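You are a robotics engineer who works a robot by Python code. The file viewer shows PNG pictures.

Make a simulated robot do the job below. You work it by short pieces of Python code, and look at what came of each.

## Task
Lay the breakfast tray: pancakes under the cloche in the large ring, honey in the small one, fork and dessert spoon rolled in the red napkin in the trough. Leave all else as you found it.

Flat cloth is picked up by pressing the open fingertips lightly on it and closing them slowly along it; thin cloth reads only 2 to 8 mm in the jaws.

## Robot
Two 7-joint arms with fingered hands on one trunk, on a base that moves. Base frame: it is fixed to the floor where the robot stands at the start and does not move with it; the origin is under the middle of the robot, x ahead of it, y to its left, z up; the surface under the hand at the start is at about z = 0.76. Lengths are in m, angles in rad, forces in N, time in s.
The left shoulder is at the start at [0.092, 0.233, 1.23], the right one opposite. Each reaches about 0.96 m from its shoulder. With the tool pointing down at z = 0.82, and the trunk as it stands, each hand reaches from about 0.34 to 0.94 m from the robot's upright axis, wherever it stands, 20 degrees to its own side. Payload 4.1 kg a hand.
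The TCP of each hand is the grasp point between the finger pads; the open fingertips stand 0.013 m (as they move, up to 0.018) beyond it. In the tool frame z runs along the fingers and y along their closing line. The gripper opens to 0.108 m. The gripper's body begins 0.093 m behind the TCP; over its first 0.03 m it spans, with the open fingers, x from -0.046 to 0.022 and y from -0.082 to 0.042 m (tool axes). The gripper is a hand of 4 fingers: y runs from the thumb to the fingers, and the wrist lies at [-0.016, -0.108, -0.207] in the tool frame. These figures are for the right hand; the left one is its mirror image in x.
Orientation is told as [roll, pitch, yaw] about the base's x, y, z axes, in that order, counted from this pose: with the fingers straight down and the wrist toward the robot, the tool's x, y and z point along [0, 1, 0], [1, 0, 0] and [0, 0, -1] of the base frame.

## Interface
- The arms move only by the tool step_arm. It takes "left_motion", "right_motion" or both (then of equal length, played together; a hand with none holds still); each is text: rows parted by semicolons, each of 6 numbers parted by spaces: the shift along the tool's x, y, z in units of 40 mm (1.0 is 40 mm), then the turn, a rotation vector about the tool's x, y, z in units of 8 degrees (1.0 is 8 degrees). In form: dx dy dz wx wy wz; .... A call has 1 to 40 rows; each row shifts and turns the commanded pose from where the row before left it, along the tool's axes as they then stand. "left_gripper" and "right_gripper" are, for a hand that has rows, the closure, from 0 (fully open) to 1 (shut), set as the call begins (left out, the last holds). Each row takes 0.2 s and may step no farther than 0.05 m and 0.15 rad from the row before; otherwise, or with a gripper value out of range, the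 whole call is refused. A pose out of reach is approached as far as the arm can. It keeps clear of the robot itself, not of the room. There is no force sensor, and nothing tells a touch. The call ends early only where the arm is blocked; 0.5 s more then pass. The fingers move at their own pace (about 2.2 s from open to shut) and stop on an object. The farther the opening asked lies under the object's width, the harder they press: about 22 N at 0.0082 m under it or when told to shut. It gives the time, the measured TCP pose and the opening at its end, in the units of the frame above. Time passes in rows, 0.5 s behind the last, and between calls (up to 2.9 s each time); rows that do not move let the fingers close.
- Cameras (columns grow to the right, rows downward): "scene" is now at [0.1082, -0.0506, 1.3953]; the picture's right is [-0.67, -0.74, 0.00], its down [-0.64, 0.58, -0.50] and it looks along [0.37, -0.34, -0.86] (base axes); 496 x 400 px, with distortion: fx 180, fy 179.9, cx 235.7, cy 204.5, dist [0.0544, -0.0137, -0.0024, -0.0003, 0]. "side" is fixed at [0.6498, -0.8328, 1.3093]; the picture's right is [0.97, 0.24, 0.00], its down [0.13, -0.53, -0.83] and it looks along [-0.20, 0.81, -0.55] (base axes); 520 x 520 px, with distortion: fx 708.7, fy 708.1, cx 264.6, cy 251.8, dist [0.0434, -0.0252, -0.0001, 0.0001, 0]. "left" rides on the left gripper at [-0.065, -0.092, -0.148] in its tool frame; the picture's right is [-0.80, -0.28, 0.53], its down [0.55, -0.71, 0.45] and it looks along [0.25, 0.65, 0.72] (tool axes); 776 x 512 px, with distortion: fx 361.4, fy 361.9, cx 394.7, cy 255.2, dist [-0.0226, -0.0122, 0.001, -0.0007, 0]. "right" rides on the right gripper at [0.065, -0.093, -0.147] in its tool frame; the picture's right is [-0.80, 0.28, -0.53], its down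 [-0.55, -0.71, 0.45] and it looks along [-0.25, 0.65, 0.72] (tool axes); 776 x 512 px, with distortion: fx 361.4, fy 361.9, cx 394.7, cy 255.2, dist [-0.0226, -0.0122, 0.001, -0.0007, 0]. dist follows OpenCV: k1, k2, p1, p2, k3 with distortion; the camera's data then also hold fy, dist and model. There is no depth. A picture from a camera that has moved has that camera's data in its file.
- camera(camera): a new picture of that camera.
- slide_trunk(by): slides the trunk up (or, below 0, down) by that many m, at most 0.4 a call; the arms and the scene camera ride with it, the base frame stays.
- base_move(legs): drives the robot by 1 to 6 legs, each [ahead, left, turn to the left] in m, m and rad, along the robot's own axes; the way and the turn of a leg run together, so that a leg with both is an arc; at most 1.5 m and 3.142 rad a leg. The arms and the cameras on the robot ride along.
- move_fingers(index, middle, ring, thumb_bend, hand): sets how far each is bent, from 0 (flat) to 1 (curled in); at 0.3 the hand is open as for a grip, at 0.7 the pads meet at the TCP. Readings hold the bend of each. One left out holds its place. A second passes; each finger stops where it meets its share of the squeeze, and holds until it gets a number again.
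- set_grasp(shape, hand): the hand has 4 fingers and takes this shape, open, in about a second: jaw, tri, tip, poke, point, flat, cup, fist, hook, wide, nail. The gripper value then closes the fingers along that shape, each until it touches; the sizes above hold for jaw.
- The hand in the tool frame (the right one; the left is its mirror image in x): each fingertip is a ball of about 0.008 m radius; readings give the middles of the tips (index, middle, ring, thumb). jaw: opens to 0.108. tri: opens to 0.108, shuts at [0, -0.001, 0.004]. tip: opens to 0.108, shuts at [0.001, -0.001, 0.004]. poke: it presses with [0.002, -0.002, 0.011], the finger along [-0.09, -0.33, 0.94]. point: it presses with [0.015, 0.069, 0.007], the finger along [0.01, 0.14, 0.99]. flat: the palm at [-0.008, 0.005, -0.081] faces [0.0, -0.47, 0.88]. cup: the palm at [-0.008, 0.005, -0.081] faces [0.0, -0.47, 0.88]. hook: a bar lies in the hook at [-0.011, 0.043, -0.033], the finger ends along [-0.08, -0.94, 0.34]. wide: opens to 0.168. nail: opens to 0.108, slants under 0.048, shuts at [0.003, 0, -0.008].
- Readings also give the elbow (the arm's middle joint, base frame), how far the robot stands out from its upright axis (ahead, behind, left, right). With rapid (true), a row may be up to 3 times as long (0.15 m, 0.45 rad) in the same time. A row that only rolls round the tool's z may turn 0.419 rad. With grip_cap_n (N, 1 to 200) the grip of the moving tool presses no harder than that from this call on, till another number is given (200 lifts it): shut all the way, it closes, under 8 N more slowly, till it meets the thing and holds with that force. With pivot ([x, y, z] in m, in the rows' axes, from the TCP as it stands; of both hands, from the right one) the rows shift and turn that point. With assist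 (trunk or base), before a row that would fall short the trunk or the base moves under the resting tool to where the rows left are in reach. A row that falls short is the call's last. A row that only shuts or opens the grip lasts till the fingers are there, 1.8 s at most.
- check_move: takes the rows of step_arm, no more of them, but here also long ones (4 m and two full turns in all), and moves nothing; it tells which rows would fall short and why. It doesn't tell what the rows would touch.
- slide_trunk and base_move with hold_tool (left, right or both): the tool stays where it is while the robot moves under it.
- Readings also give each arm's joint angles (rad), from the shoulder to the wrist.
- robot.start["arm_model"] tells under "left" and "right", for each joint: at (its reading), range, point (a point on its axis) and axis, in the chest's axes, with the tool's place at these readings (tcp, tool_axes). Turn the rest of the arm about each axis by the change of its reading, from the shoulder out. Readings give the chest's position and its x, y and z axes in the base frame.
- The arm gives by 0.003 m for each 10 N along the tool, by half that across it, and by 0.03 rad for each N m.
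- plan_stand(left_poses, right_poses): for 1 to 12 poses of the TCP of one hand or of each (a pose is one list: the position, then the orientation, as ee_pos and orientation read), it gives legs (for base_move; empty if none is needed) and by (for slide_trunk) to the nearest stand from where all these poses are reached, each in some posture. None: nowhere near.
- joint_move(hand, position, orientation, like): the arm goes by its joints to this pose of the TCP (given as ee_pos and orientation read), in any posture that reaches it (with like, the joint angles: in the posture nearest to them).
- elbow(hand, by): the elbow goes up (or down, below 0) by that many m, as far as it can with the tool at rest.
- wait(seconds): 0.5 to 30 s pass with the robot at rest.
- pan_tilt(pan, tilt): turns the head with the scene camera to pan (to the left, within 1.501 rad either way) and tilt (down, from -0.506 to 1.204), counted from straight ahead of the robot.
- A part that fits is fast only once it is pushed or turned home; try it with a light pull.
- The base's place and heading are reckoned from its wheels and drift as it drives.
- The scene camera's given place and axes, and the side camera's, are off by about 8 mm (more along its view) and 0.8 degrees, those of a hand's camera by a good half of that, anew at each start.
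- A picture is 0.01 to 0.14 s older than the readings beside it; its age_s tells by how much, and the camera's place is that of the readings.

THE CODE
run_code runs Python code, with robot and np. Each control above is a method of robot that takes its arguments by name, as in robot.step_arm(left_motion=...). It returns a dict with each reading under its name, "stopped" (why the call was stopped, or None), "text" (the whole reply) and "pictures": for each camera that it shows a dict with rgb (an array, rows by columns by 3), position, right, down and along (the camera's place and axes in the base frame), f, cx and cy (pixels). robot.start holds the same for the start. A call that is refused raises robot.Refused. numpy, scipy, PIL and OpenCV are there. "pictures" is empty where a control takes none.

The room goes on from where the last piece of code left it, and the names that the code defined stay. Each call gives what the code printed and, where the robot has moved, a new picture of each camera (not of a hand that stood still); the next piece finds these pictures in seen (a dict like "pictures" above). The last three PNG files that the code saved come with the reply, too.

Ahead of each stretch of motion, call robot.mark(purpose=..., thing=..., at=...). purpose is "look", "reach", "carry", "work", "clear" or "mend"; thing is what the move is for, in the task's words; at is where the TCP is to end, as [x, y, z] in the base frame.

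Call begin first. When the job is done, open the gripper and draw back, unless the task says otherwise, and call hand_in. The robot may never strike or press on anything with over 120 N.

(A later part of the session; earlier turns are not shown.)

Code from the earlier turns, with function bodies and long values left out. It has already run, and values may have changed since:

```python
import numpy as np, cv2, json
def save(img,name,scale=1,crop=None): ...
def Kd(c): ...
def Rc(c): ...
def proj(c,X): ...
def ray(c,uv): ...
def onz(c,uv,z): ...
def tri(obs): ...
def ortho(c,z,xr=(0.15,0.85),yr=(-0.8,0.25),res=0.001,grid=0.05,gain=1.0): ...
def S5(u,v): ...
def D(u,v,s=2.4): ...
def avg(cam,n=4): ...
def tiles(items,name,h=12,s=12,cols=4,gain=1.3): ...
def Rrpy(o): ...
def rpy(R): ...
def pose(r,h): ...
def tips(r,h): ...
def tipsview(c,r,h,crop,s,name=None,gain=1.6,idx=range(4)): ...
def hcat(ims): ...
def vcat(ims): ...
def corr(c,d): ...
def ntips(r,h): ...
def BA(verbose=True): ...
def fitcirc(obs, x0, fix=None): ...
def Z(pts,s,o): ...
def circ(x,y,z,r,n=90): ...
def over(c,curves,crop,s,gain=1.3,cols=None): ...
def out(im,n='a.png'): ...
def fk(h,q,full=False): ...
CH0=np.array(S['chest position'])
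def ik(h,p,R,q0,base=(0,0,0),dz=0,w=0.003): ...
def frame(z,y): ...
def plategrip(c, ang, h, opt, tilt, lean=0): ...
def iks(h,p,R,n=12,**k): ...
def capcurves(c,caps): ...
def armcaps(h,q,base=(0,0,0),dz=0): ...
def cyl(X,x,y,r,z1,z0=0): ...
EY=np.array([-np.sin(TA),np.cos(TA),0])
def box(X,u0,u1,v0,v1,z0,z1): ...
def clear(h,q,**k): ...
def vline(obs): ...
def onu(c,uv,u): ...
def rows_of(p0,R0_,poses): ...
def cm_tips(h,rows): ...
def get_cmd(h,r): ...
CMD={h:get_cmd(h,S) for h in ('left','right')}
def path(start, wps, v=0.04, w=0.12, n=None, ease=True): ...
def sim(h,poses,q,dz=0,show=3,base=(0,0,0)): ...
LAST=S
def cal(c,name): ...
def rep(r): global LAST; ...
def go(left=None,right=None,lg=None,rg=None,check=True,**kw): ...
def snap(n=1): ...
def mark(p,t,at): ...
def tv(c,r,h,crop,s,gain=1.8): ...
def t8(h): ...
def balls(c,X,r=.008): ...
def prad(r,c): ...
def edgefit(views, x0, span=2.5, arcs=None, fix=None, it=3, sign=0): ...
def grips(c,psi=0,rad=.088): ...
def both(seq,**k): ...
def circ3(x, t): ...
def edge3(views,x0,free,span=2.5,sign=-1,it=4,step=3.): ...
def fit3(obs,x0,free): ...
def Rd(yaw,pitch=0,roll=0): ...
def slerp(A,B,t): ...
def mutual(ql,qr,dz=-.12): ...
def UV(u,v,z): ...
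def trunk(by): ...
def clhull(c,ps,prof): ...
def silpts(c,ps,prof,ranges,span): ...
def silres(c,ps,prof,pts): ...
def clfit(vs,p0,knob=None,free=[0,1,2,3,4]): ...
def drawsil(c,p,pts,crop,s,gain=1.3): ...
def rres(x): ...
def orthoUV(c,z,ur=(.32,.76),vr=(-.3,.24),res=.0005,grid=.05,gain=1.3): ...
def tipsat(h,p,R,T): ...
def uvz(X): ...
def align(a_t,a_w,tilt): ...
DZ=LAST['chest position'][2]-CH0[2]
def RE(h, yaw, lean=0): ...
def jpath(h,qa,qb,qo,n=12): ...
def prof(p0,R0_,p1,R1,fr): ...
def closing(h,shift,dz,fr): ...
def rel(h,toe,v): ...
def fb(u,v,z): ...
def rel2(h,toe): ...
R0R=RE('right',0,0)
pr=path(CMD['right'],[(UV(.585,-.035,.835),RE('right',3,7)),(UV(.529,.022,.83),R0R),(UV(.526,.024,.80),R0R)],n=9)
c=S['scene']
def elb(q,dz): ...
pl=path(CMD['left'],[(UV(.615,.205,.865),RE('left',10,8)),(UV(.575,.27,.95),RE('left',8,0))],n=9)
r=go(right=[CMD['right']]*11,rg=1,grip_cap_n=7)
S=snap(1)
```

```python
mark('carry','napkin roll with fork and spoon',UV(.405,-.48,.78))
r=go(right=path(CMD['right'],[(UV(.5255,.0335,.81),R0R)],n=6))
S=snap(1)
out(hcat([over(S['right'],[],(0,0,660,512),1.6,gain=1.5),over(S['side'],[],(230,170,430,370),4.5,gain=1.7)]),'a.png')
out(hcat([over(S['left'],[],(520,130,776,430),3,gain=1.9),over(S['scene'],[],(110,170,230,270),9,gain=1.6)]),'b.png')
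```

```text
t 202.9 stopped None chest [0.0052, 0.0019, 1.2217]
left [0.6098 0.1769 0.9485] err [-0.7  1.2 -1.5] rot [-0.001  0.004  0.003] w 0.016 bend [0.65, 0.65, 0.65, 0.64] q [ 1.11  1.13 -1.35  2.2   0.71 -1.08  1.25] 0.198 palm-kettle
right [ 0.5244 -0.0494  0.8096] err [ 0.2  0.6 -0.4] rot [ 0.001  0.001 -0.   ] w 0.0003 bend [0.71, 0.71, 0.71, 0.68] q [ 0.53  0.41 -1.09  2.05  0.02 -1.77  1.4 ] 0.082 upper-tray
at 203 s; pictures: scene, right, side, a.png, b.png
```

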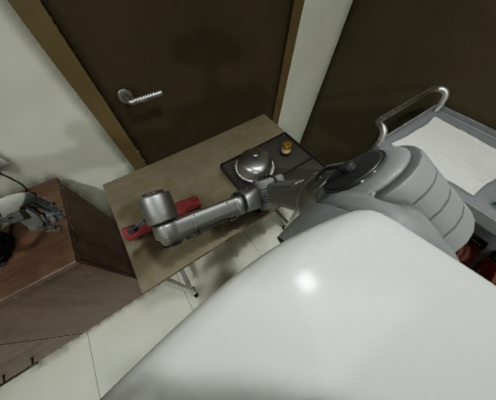

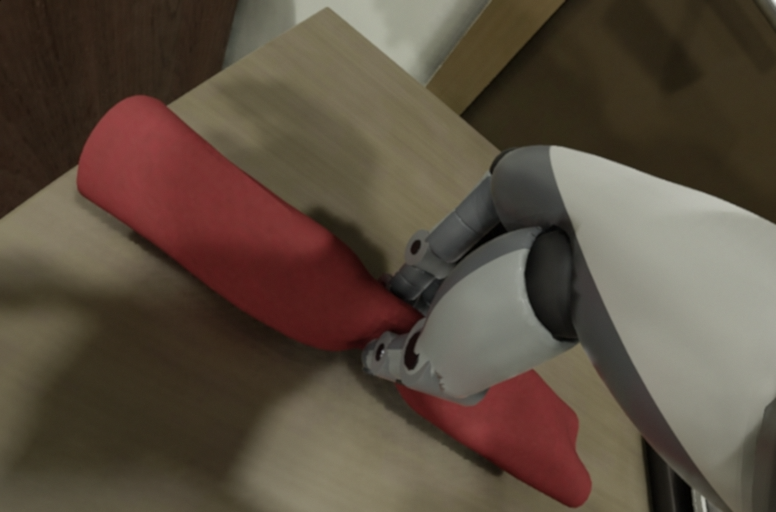

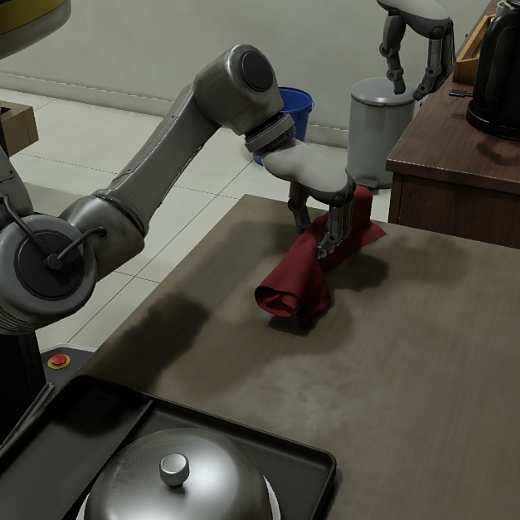

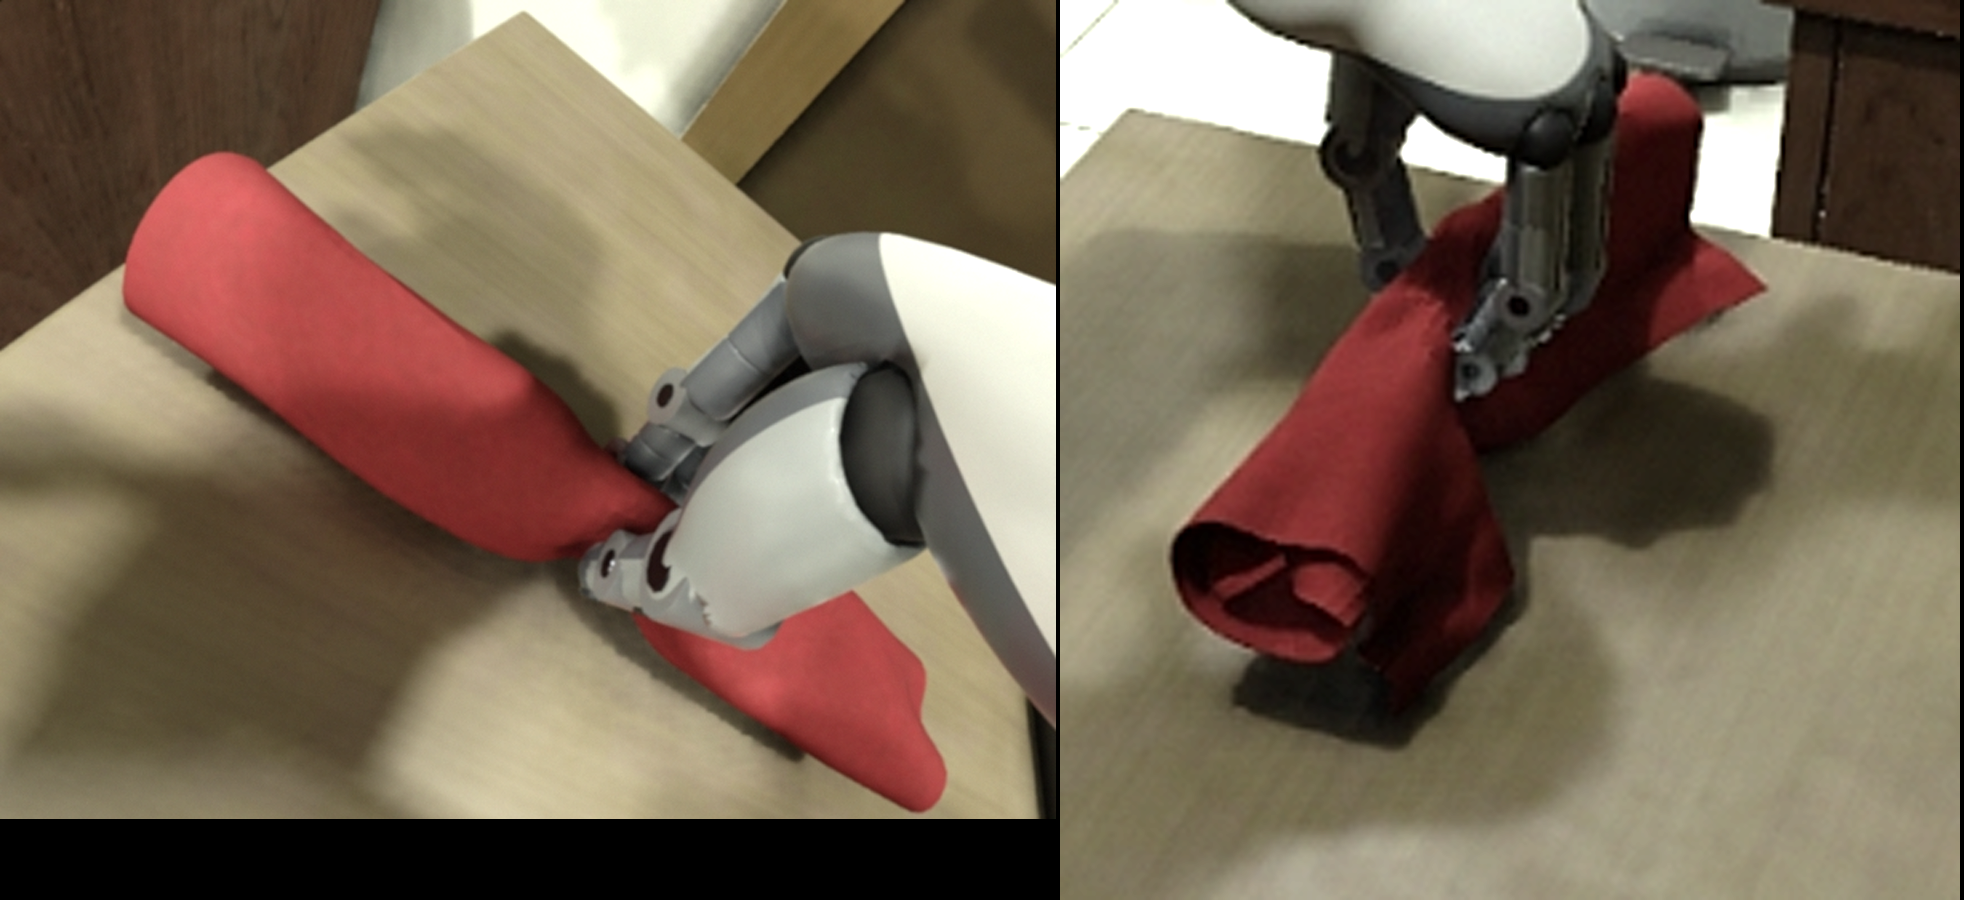

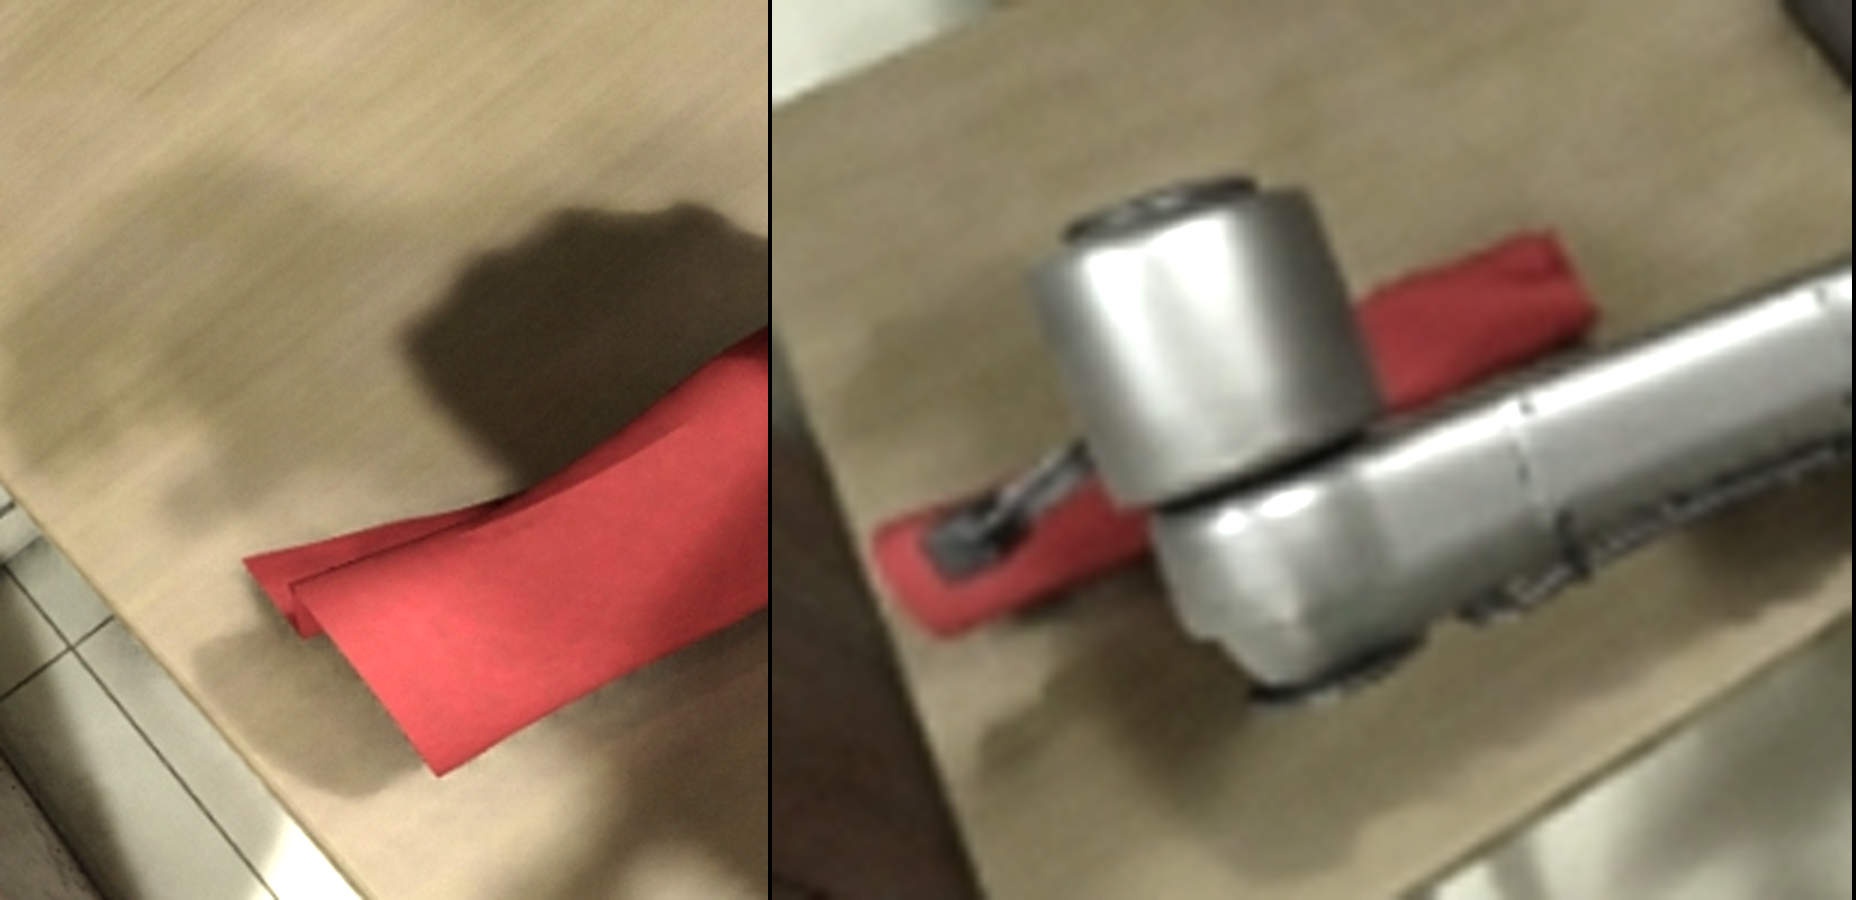

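```python
r=trunk(.10); DZ=r['chest position'][2]-CH0[2]; print(DZ,uvz(CMD['right'][0]))
pc=path(CMD['right'],[(UV(.45,-.05,.893),R0R),(UV(.405,-.17,.88),R0R),(UV(.38,-.33,.874),R0R),(UV(.352,-.478,.868),R0R)],v=.03)
print(len(pc)); q=sim('right',pc,LAST['right_joint angles'],dz=DZ,show=3)
pz=path(pc[-1],[(UV(.345,-.478,.825),R0R),(UV(.375,-.478,.80),R0R),(UV(.41,-.478,.78),R0R)],n=8)
print(robot.check_move(right_motion=rows_of(*CMD['right'],pc+pz))['text'])
r=go(right=pc)
S=snap(1)
out(hcat([over(S['right'],[],(0,0,776,512),1.4,gain=1.6),over(S['side'],[],(0,300,260,520),3.3,gain=1.9)]),'a.png')
```

```text
t 204.9 stopped None chest [0.0055, 0.0013, 1.3204]
left [0.6098 0.1768 1.0496] err [0.2 0.8 0.6] rot [-0.002  0.004  0.004] w 0.016 bend [0.65, 0.65, 0.65, 0.64] q [ 1.12  1.13 -1.35  2.2   0.7  -1.08  1.25] 0.212 palm-kettle
right [ 0.5261 -0.0504  0.9104] err [ 1.5 -0.1 -0.6] rot [ 0.001 -0.001 -0.   ] w 0.0003 bend [0.71, 0.71, 0.71, 0.69] q [ 0.53  0.41 -1.09  2.05  0.02 -1.77  1.4 ] 0.177 upper-cloche
0.11080000000000001 [0.526  0.0334 0.911 ]
21
0 0.000 [ 0.51  0.42 -1.1   2.07  0.01 -1.77  1.41] [ 0.28 -0.35  1.02] 0.177 upper-cloche
3 0.000 [ 0.36  0.55 -1.15  2.25 -0.09 -1.77  1.43] [ 0.22 -0.41  1.01] 0.177 palm-table
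6 0.000 [ 0.21  0.75 -1.15  2.38 -0.17 -1.66  1.45] [ 0.16 -0.48  1.03] 0.167 palm-table
9 0.000 [ 0.04  1.   -1.09  2.45 -0.2  -1.45  1.5 ] [ 0.1  -0.55  1.09] 0.152 palm-tray
12 0.000 [-0.14  1.27 -0.99  2.43 -0.23 -1.16  1.61] [ 0.05 -0.6   1.18] 0.121 palm-cloche
15 0.000 [-0.35  1.5  -0.85  2.32 -0.35 -0.84  1.82] [ 0.03 -0.62  1.28] 0.105 palm-cloche
18 0.000 [-0.65  1.64 -0.62  2.12 -0.61 -0.56  2.17] [ 0.01 -0.62  1.34] 0.116 palm-cloche
20 0.000 [-0.81  1.65 -0.45  2.02 -0.77 -0.44  2.34] [ 0.   -0.62  1.35] 0.128 palm-tray
every row is in reach
right fingertips at the last pose, as now bent (base frame): [[0.333, -0.527, 0.776], [0.329, -0.547, 0.776], [0.327, -0.565, 0.779], [0.315, -0.534, 0.776]]
t 211.1 stopped None chest [0.0038, -0.0015, 1.3208]
left [0.6103 0.1757 1.0499] err [ 0.7 -0.3  0.9] rot [-0.001  0.004  0.004] w 0.016 bend [0.65, 0.65, 0.65, 0.64] q [ 1.12  1.13 -1.35  2.2   0.71 -1.07  1.25] 0.211 palm-kettle
right [ 0.2721 -0.5274  0.8676] err [ 0.1  0.3 -0.4] rot [ 0.003  0.001 -0.   ] w 0.0003 bend [0.71, 0.71, 0.71, 0.69] q [-0.82  1.67 -0.45  2.02 -0.8  -0.44  2.38] 0.133 palm-tray
at 211 s; pictures: scene, right, left, side, a.png
```

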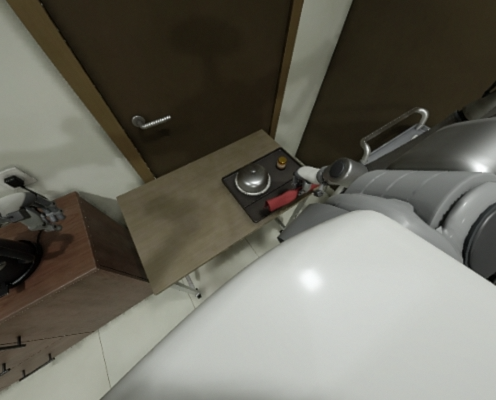

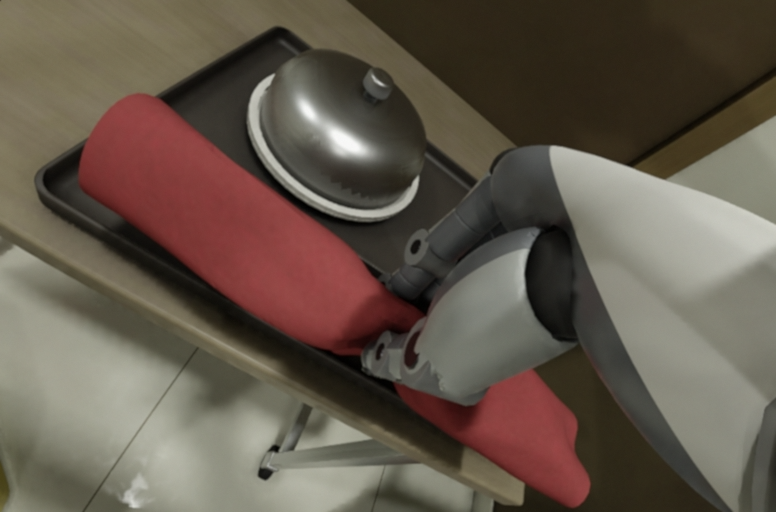

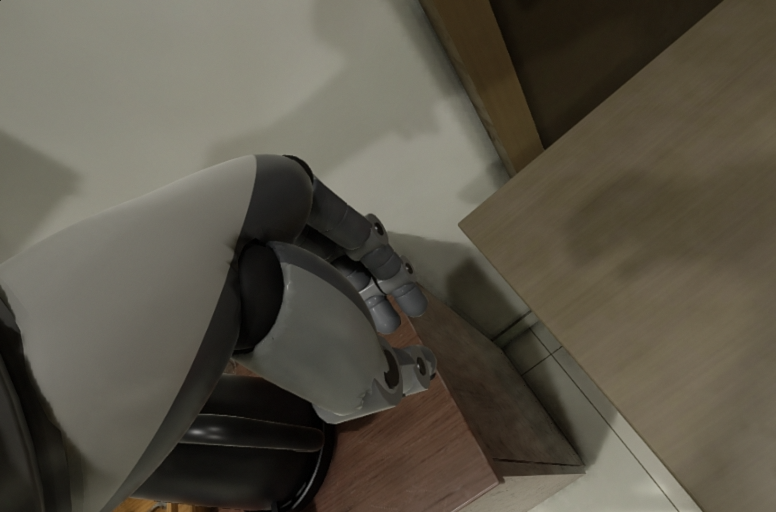

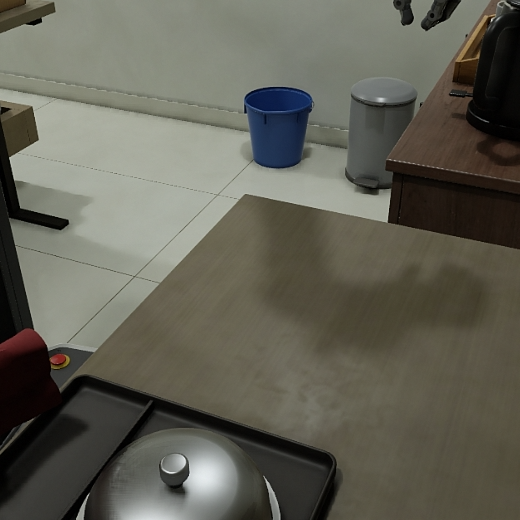

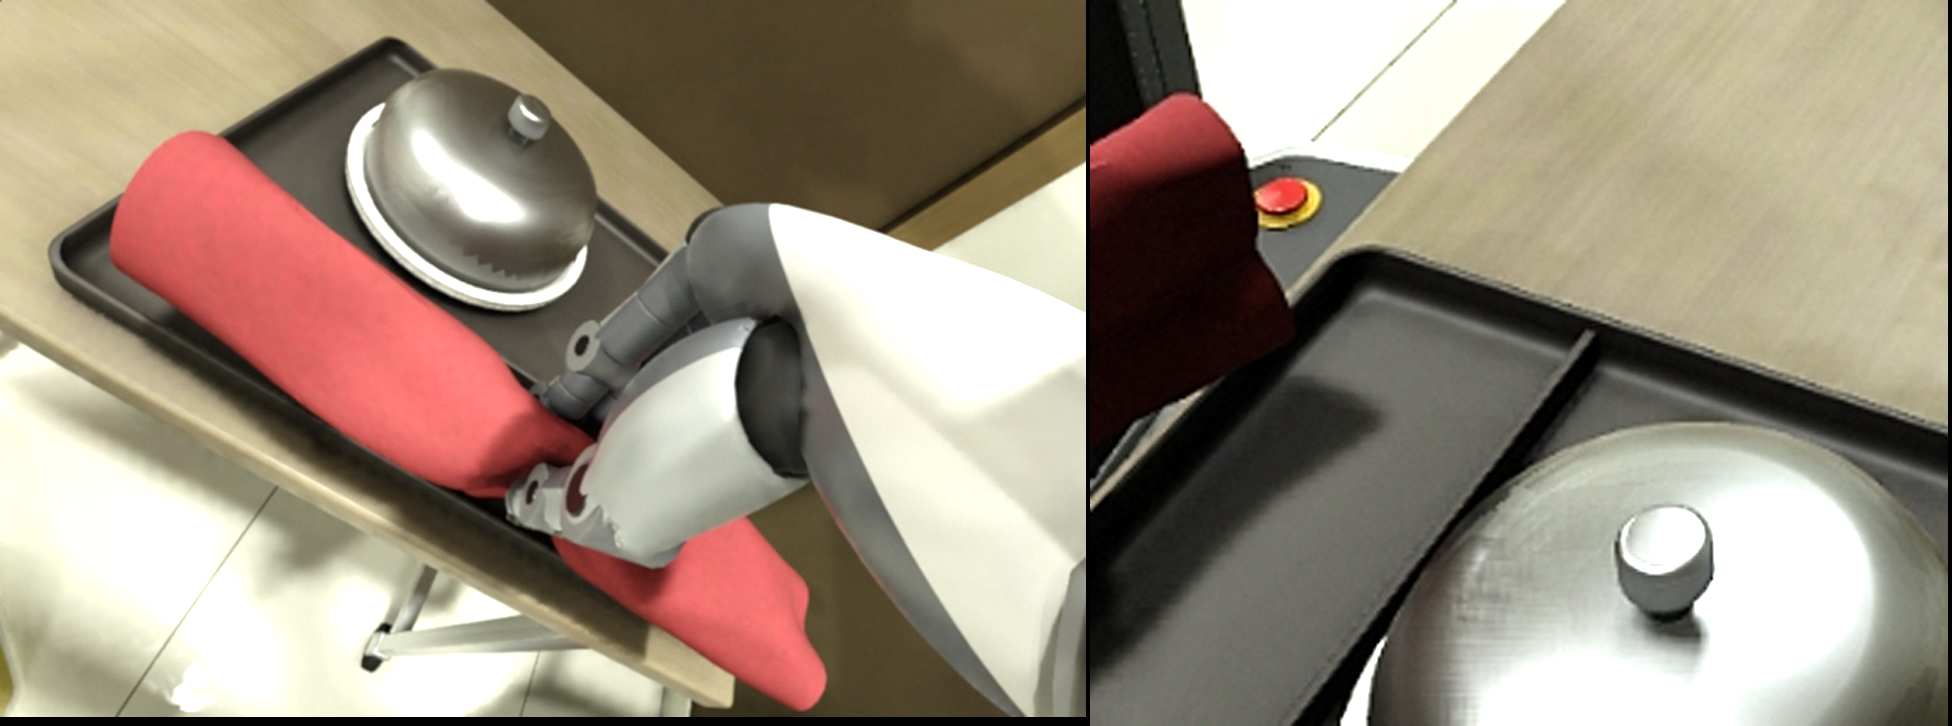

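```python
def onv(c,uv,v):
    dd=ray(c,np.array(uv))[0]; t=(v-c['position']@EY)/(dd@EY); return uvz(c['position']+t*dd)
for v in (-.32,-.335,-.35): print(v,'tail corner',onv(S['side'],(61,400),v),'top',onv(S['side'],(30,329),v),'knee',onv(S['side'],(50,374),v))
out(hcat([orthoUV(S['right'],.779,ur=(.30,.68),vr=(-.74,-.22),res=.0006,grid=.02,gain=2.2),orthoUV(S['scene'],.779,ur=(.30,.68),vr=(-.74,-.22),res=.0006,grid=.02,gain=2.2)]),'a.png')
out(over(S['scene'],[],(215,135,355,235),11,gain=1.9),'b.png')
```

```text
-0.32 tail corner [ 0.3744 -0.32    0.7866] top [ 0.3542 -0.32    0.8729] knee [ 0.3671 -0.32    0.8195]
-0.335 tail corner [ 0.3892 -0.335   0.806 ] top [ 0.3698 -0.335   0.8891] knee [ 0.3822 -0.335   0.8376]
-0.35 tail corner [ 0.4041 -0.35    0.8254] top [ 0.3854 -0.35    0.9053] knee [ 0.3974 -0.35    0.8558]
at 211 s; pictures: a.png, b.png
```

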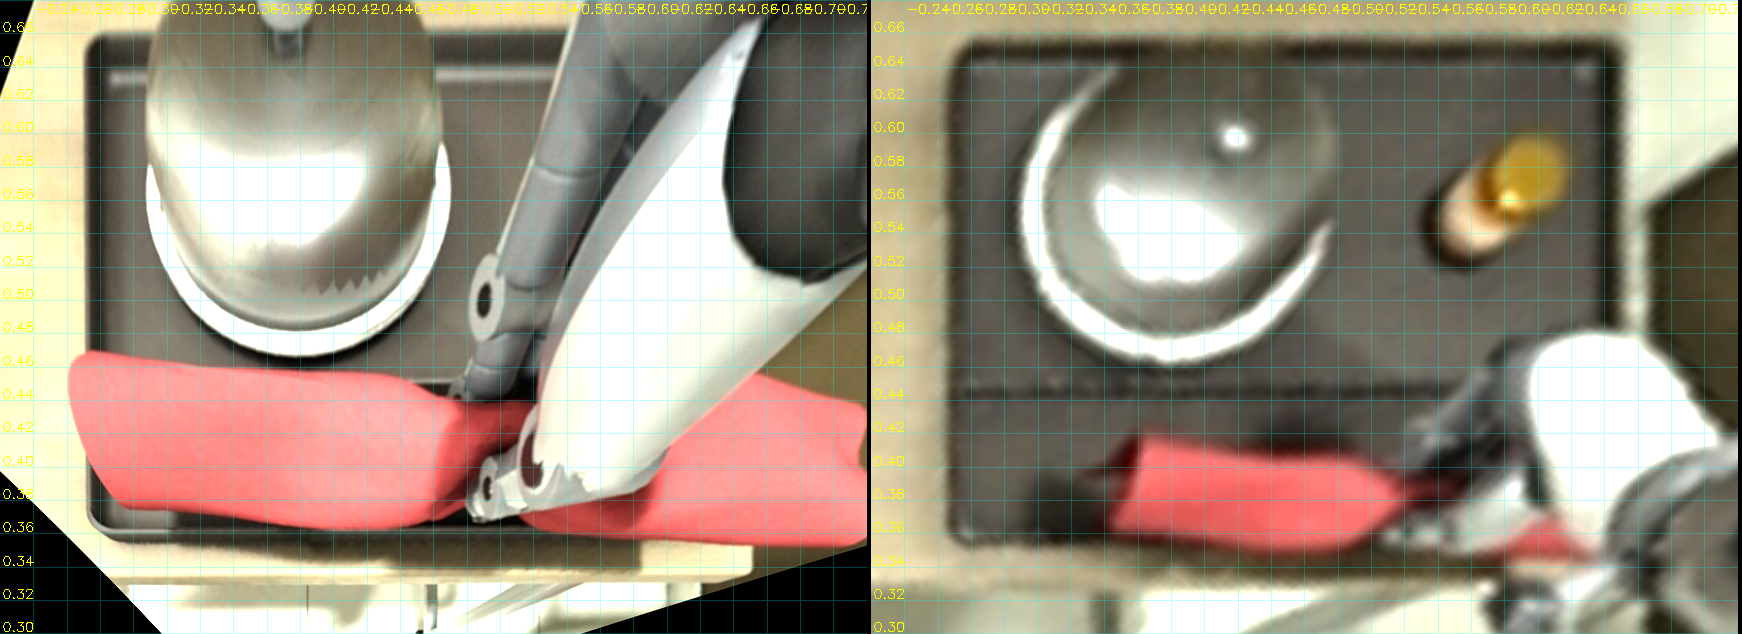

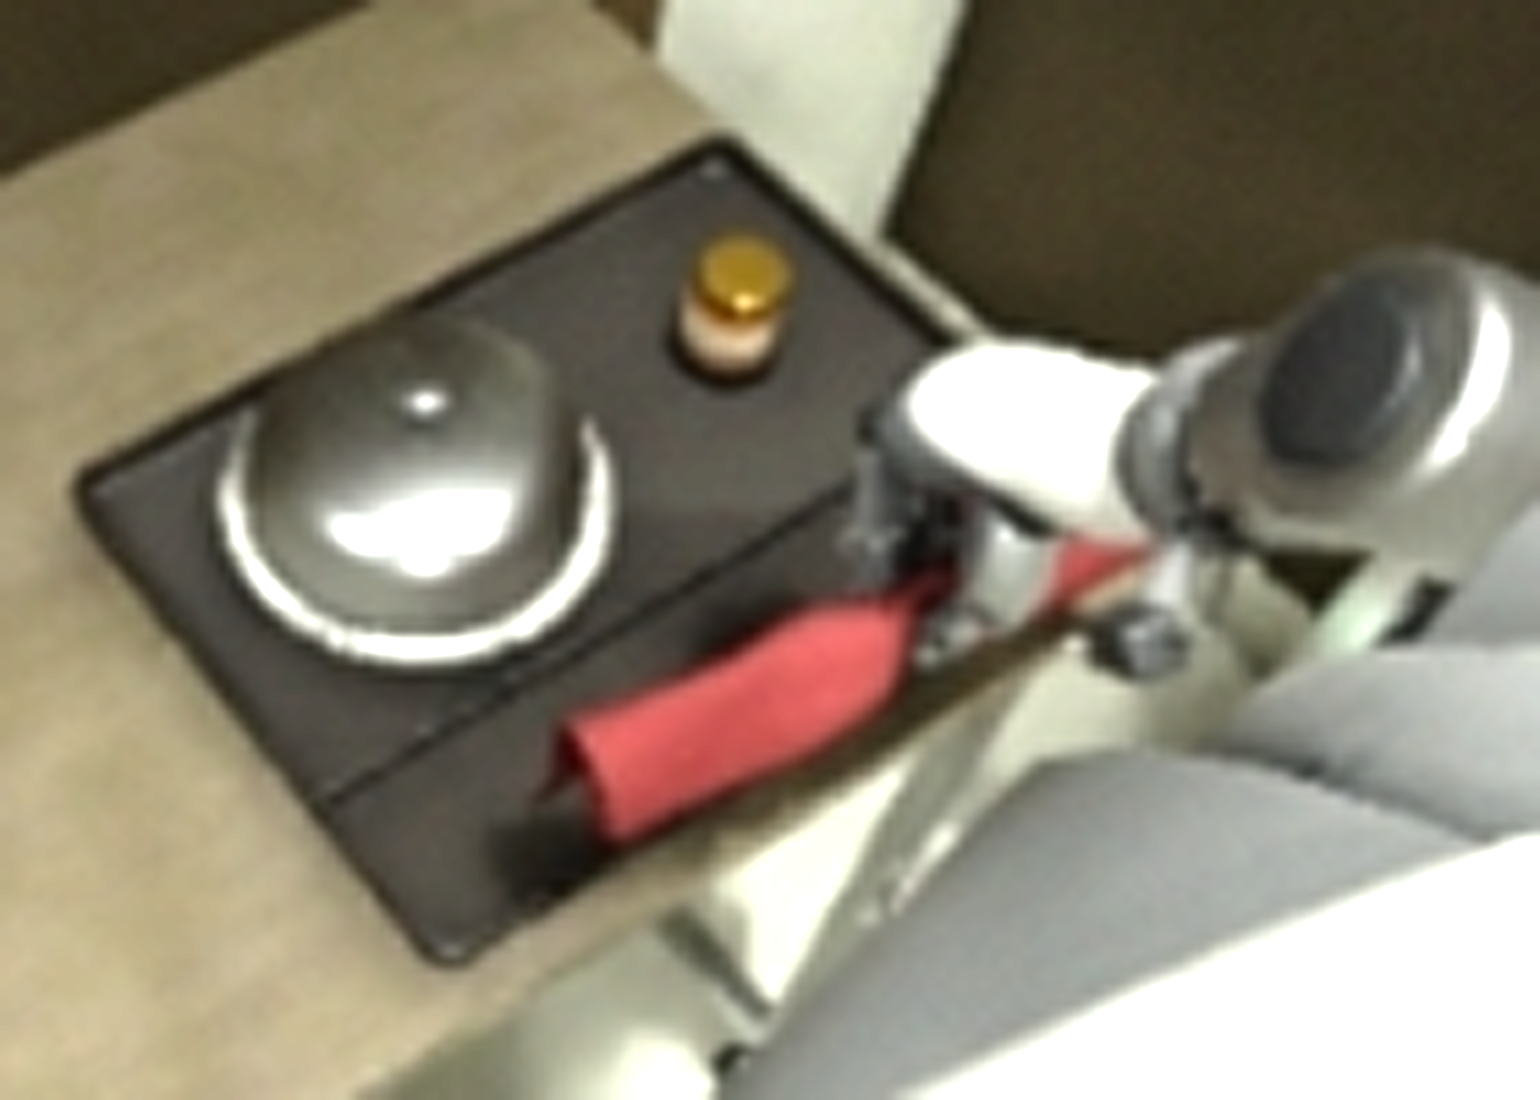

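```python
for v in (-.10,-.11): print('right end bottom at TCP .81',onv(S['side'],(283.3,317.1),v),'tail',onv(S['side'],(305,329),v+.01))
V=-.474
pz=path(CMD['right'],[(UV(.314,V,.846),R0R),(UV(.305,V,.824),R0R),(UV(.325,V,.810),R0R),(UV(.365,V,.807),R0R),(UV(.398,V,.803),R0R),(UV(.41,V,.793),R0R)],v=.013)
print(len(pz)); sim('right',pz,LAST['right_joint angles'],dz=DZ,show=3)
r=go(right=pz)
S=snap(1)
out(hcat([over(S['right'],[],(0,0,776,512),1.4,gain=1.6),over(S['side'],[],(0,330,200,520),4,gain=2.2)]),'a.png')
out(over(S['scene'],[],(215,135,355,235),11,gain=1.9),'b.png')
```

```text
right end bottom at TCP .81 [ 0.5303 -0.1     0.7835] tail [ 0.5548 -0.09    0.7658]
right end bottom at TCP .81 [ 0.5343 -0.11    0.7919] tail [ 0.5583 -0.1     0.7743]
16
0 0.000 [-0.82  1.65 -0.46  2.02 -0.8  -0.45  2.37] [ 0.   -0.62  1.35] 0.126 palm-tray
3 0.000 [-0.85  1.58 -0.48  2.   -0.88 -0.46  2.37] [-0.02 -0.61  1.34] 0.109 palm-tray
6 0.000 [-0.76  1.48 -0.55  1.94 -0.89 -0.44  2.31] [-0.04 -0.61  1.3 ] 0.079 palm-tray
9 0.000 [-0.61  1.47 -0.65  1.9  -0.77 -0.43  2.22] [-0.02 -0.61  1.28] 0.068 palm-tray
12 0.000 [-0.45  1.48 -0.74  1.87 -0.64 -0.41  2.14] [ 0.01 -0.62  1.27] 0.065 palm-tray
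15 0.000 [-0.35  1.45 -0.81  1.82 -0.57 -0.4   2.08] [ 0.02 -0.62  1.26] 0.045 palm-cloche
t 215.0 stopped None chest [0.0029, -0.0013, 1.3205]
left [0.6103 0.1756 1.0498] err [ 0.7 -0.4  0.8] rot [-0.001  0.004  0.004] w 0.016 bend [0.65, 0.65, 0.65, 0.64] q [ 1.12  1.13 -1.35  2.2   0.71 -1.07  1.25] 0.211 palm-kettle
right [ 0.331  -0.5325  0.794 ] err [1.1 0.4 1. ] rot [0.005 0.002 0.001] w 0.0003 bend [0.71, 0.71, 0.71, 0.69] q [-0.36  1.45 -0.79  1.83 -0.57 -0.4   2.08] 0.048 palm-cloche
at 215 s; pictures: scene, right, side, a.png, b.png
```

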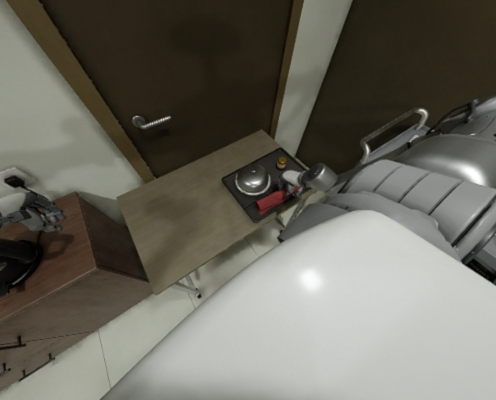

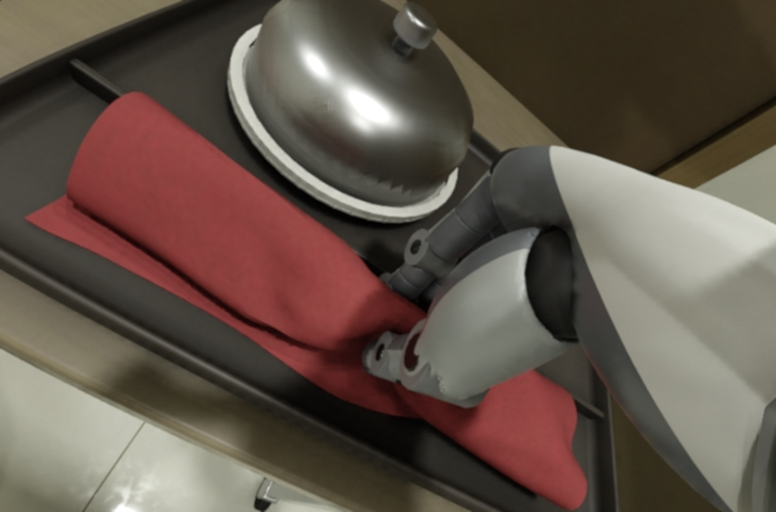

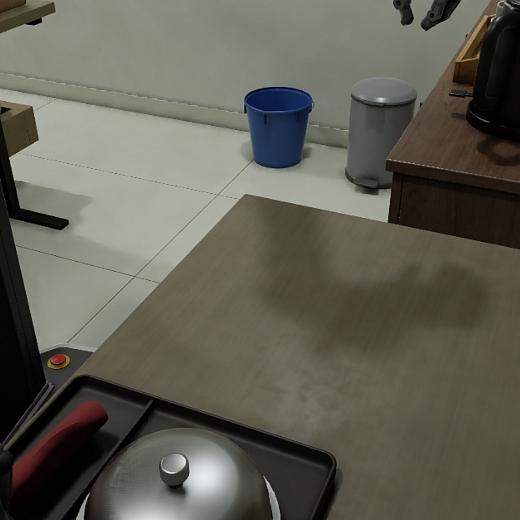

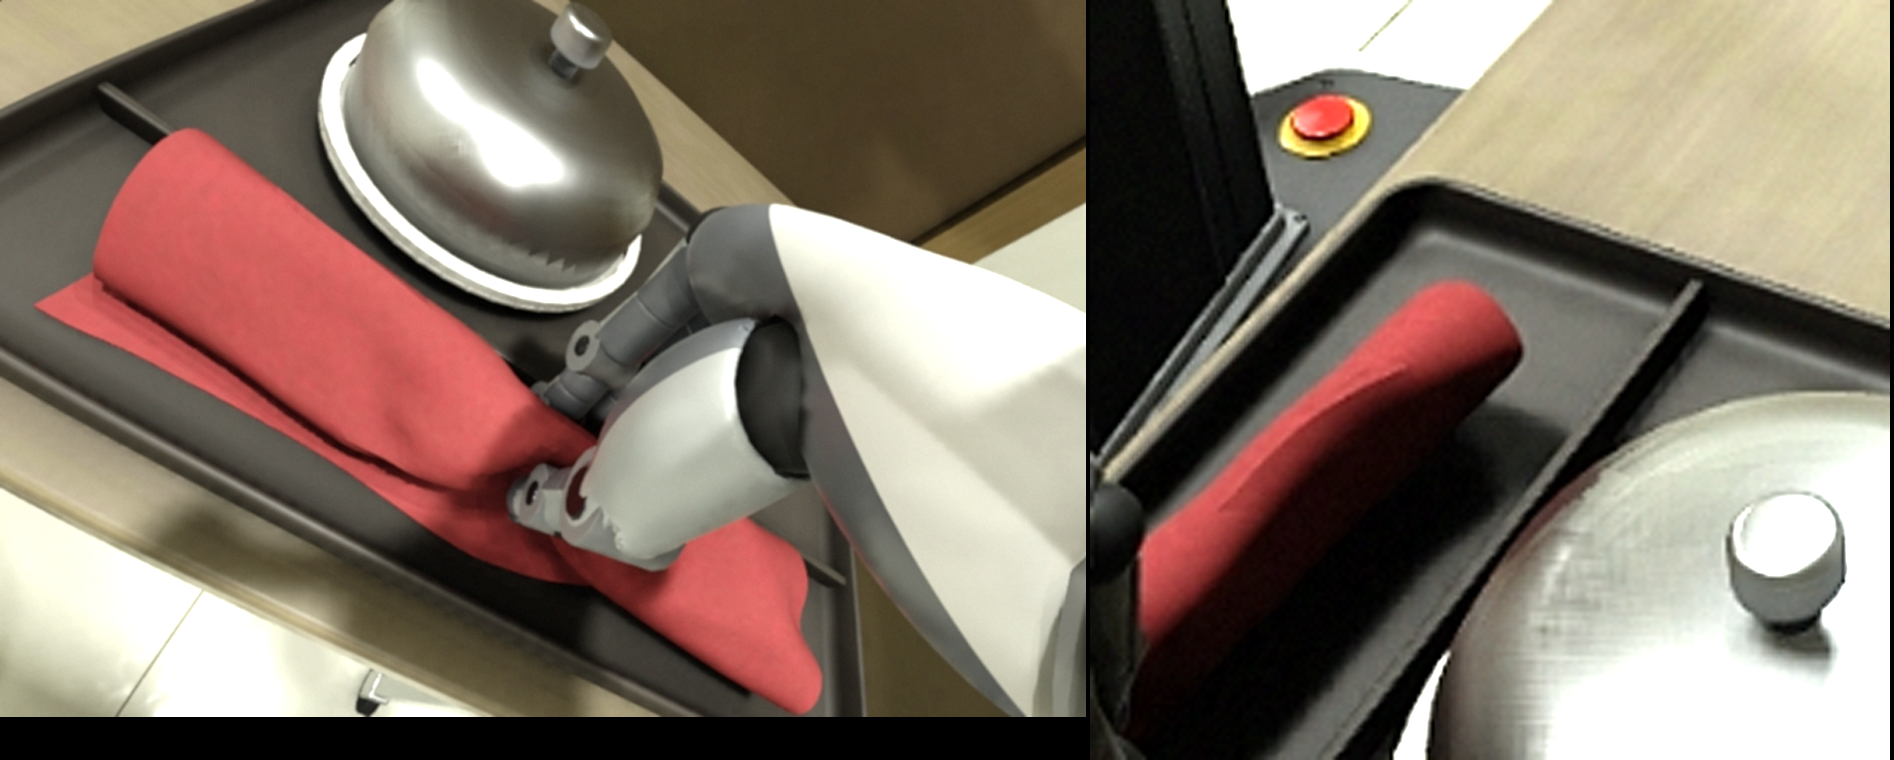

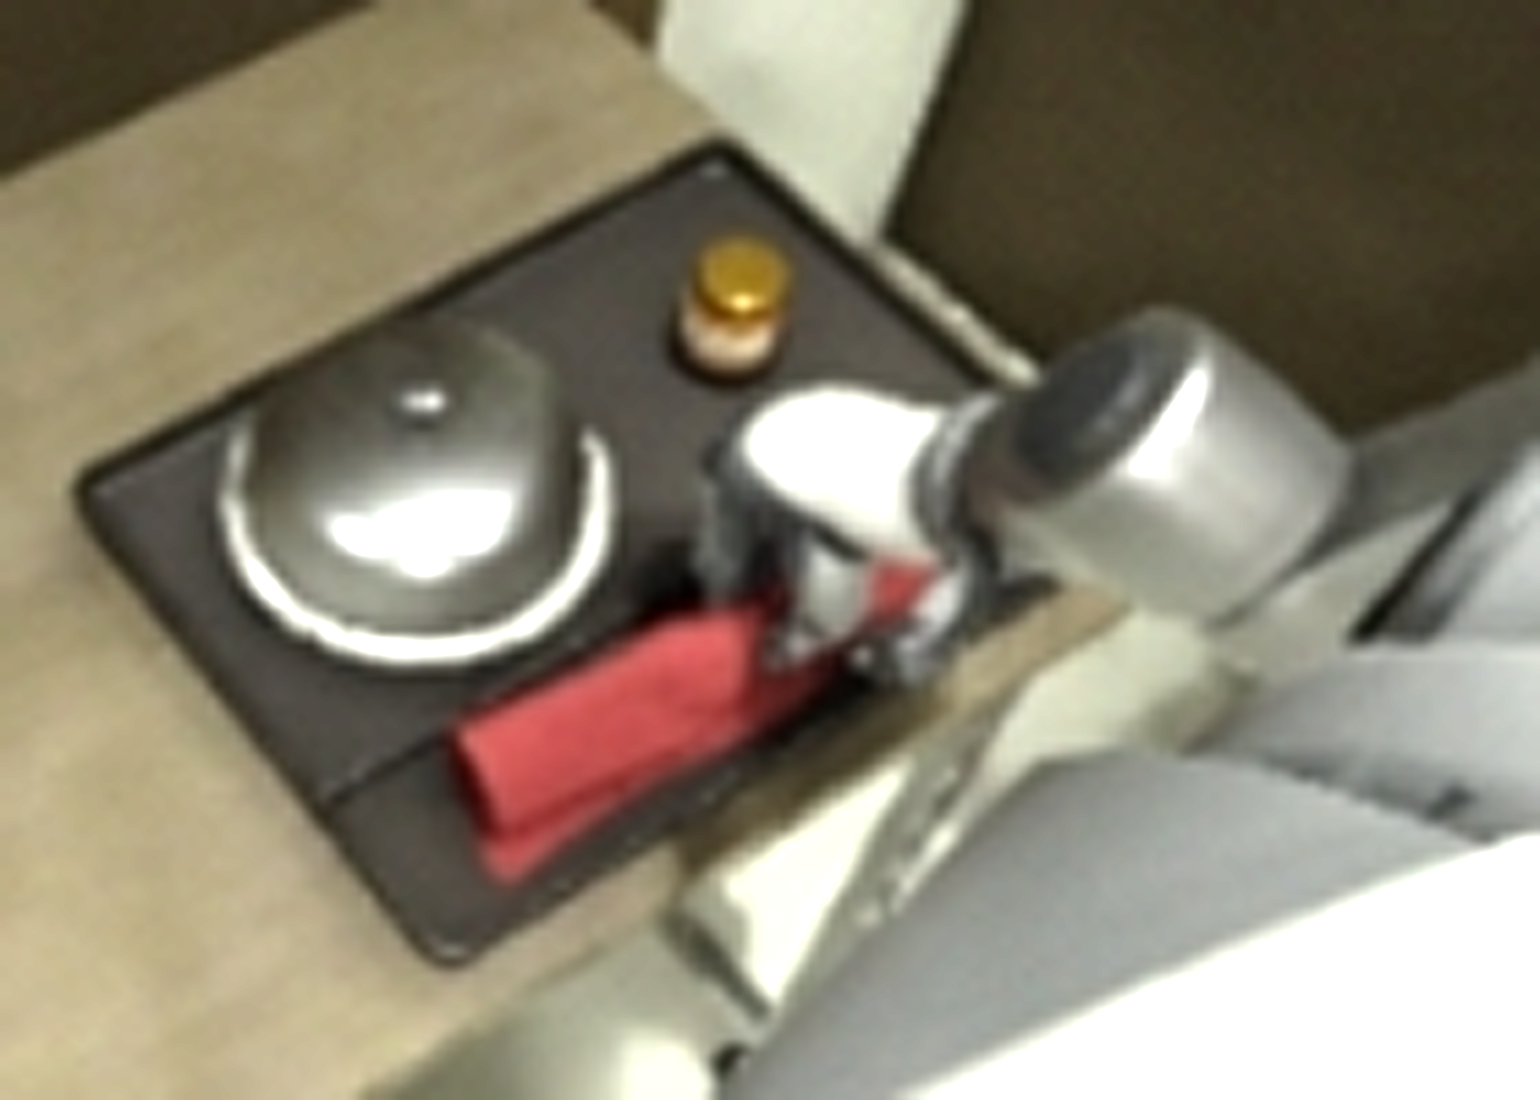

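```python
out(orthoUV(S['right'],.768,ur=(.32,.52),vr=(-.70,-.24),res=.0003,grid=.02,gain=1.9),'c.png')
r=go(right=path(CMD['right'],[(UV(.4085,V,.7805),R0R)],n=4))
mark('clear','napkin roll with fork and spoon',UV(.40,V,.86))
r=go(right=[CMD['right']]*6,rg=.52,grip_cap_n=200)
print(np.array([uvz(t) for t in tips(r,'right')]).round(4))
S=snap(1)
out(hcat([over(S['right'],[],(0,0,776,512),1.4,gain=1.6),over(S['side'],[],(0,330,200,520),4,gain=2.2)]),'a.png')
out(over(S['scene'],[],(215,135,355,235),11,gain=1.9),'b.png')
```

```text
t 216.9 stopped None chest [0.0027, -0.0009, 1.3205]
left [0.6104 0.1758 1.0499] err [ 0.8 -0.2  0.9] rot [-0.001  0.004  0.004] w 0.016 bend [0.65, 0.65, 0.65, 0.64] q [ 1.12  1.13 -1.35  2.2   0.71 -1.07  1.25] 0.21 palm-kettle
right [ 0.3285 -0.5311  0.7781] err [ 0.1  1.5 -2.4] rot [0.    0.002 0.001] w 0.0003 bend [0.71, 0.71, 0.71, 0.69] q [-0.36  1.41 -0.79  1.79 -0.59 -0.39  2.06] 0.042 palm-tray
t 219.1 stopped None chest [0.0026, -0.0005, 1.3214]
left [0.61   0.1761 1.0501] err [0.4 0.1 1.1] rot [-0.001  0.004  0.004] w 0.016 bend [0.65, 0.65, 0.65, 0.64] q [ 1.12  1.13 -1.35  2.2   0.71 -1.07  1.25] 0.211 palm-kettle
right [ 0.3272 -0.5307  0.7809] err [-1.2  1.9  0.4] rot [-0.001 -0.002 -0.001] w 0.0511 bend [0.51, 0.52, 0.51, 0.51] q [-0.36  1.41 -0.78  1.8  -0.59 -0.4   2.07] 0.044 palm-tray
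[[ 0.4412 -0.4647  0.7768]
 [ 0.4394 -0.482   0.7768]
 [ 0.4411 -0.4995  0.7805]
 [ 0.3719 -0.475   0.7775]]
at 219 s; pictures: scene, right, side, c.png, a.png, b.png
```

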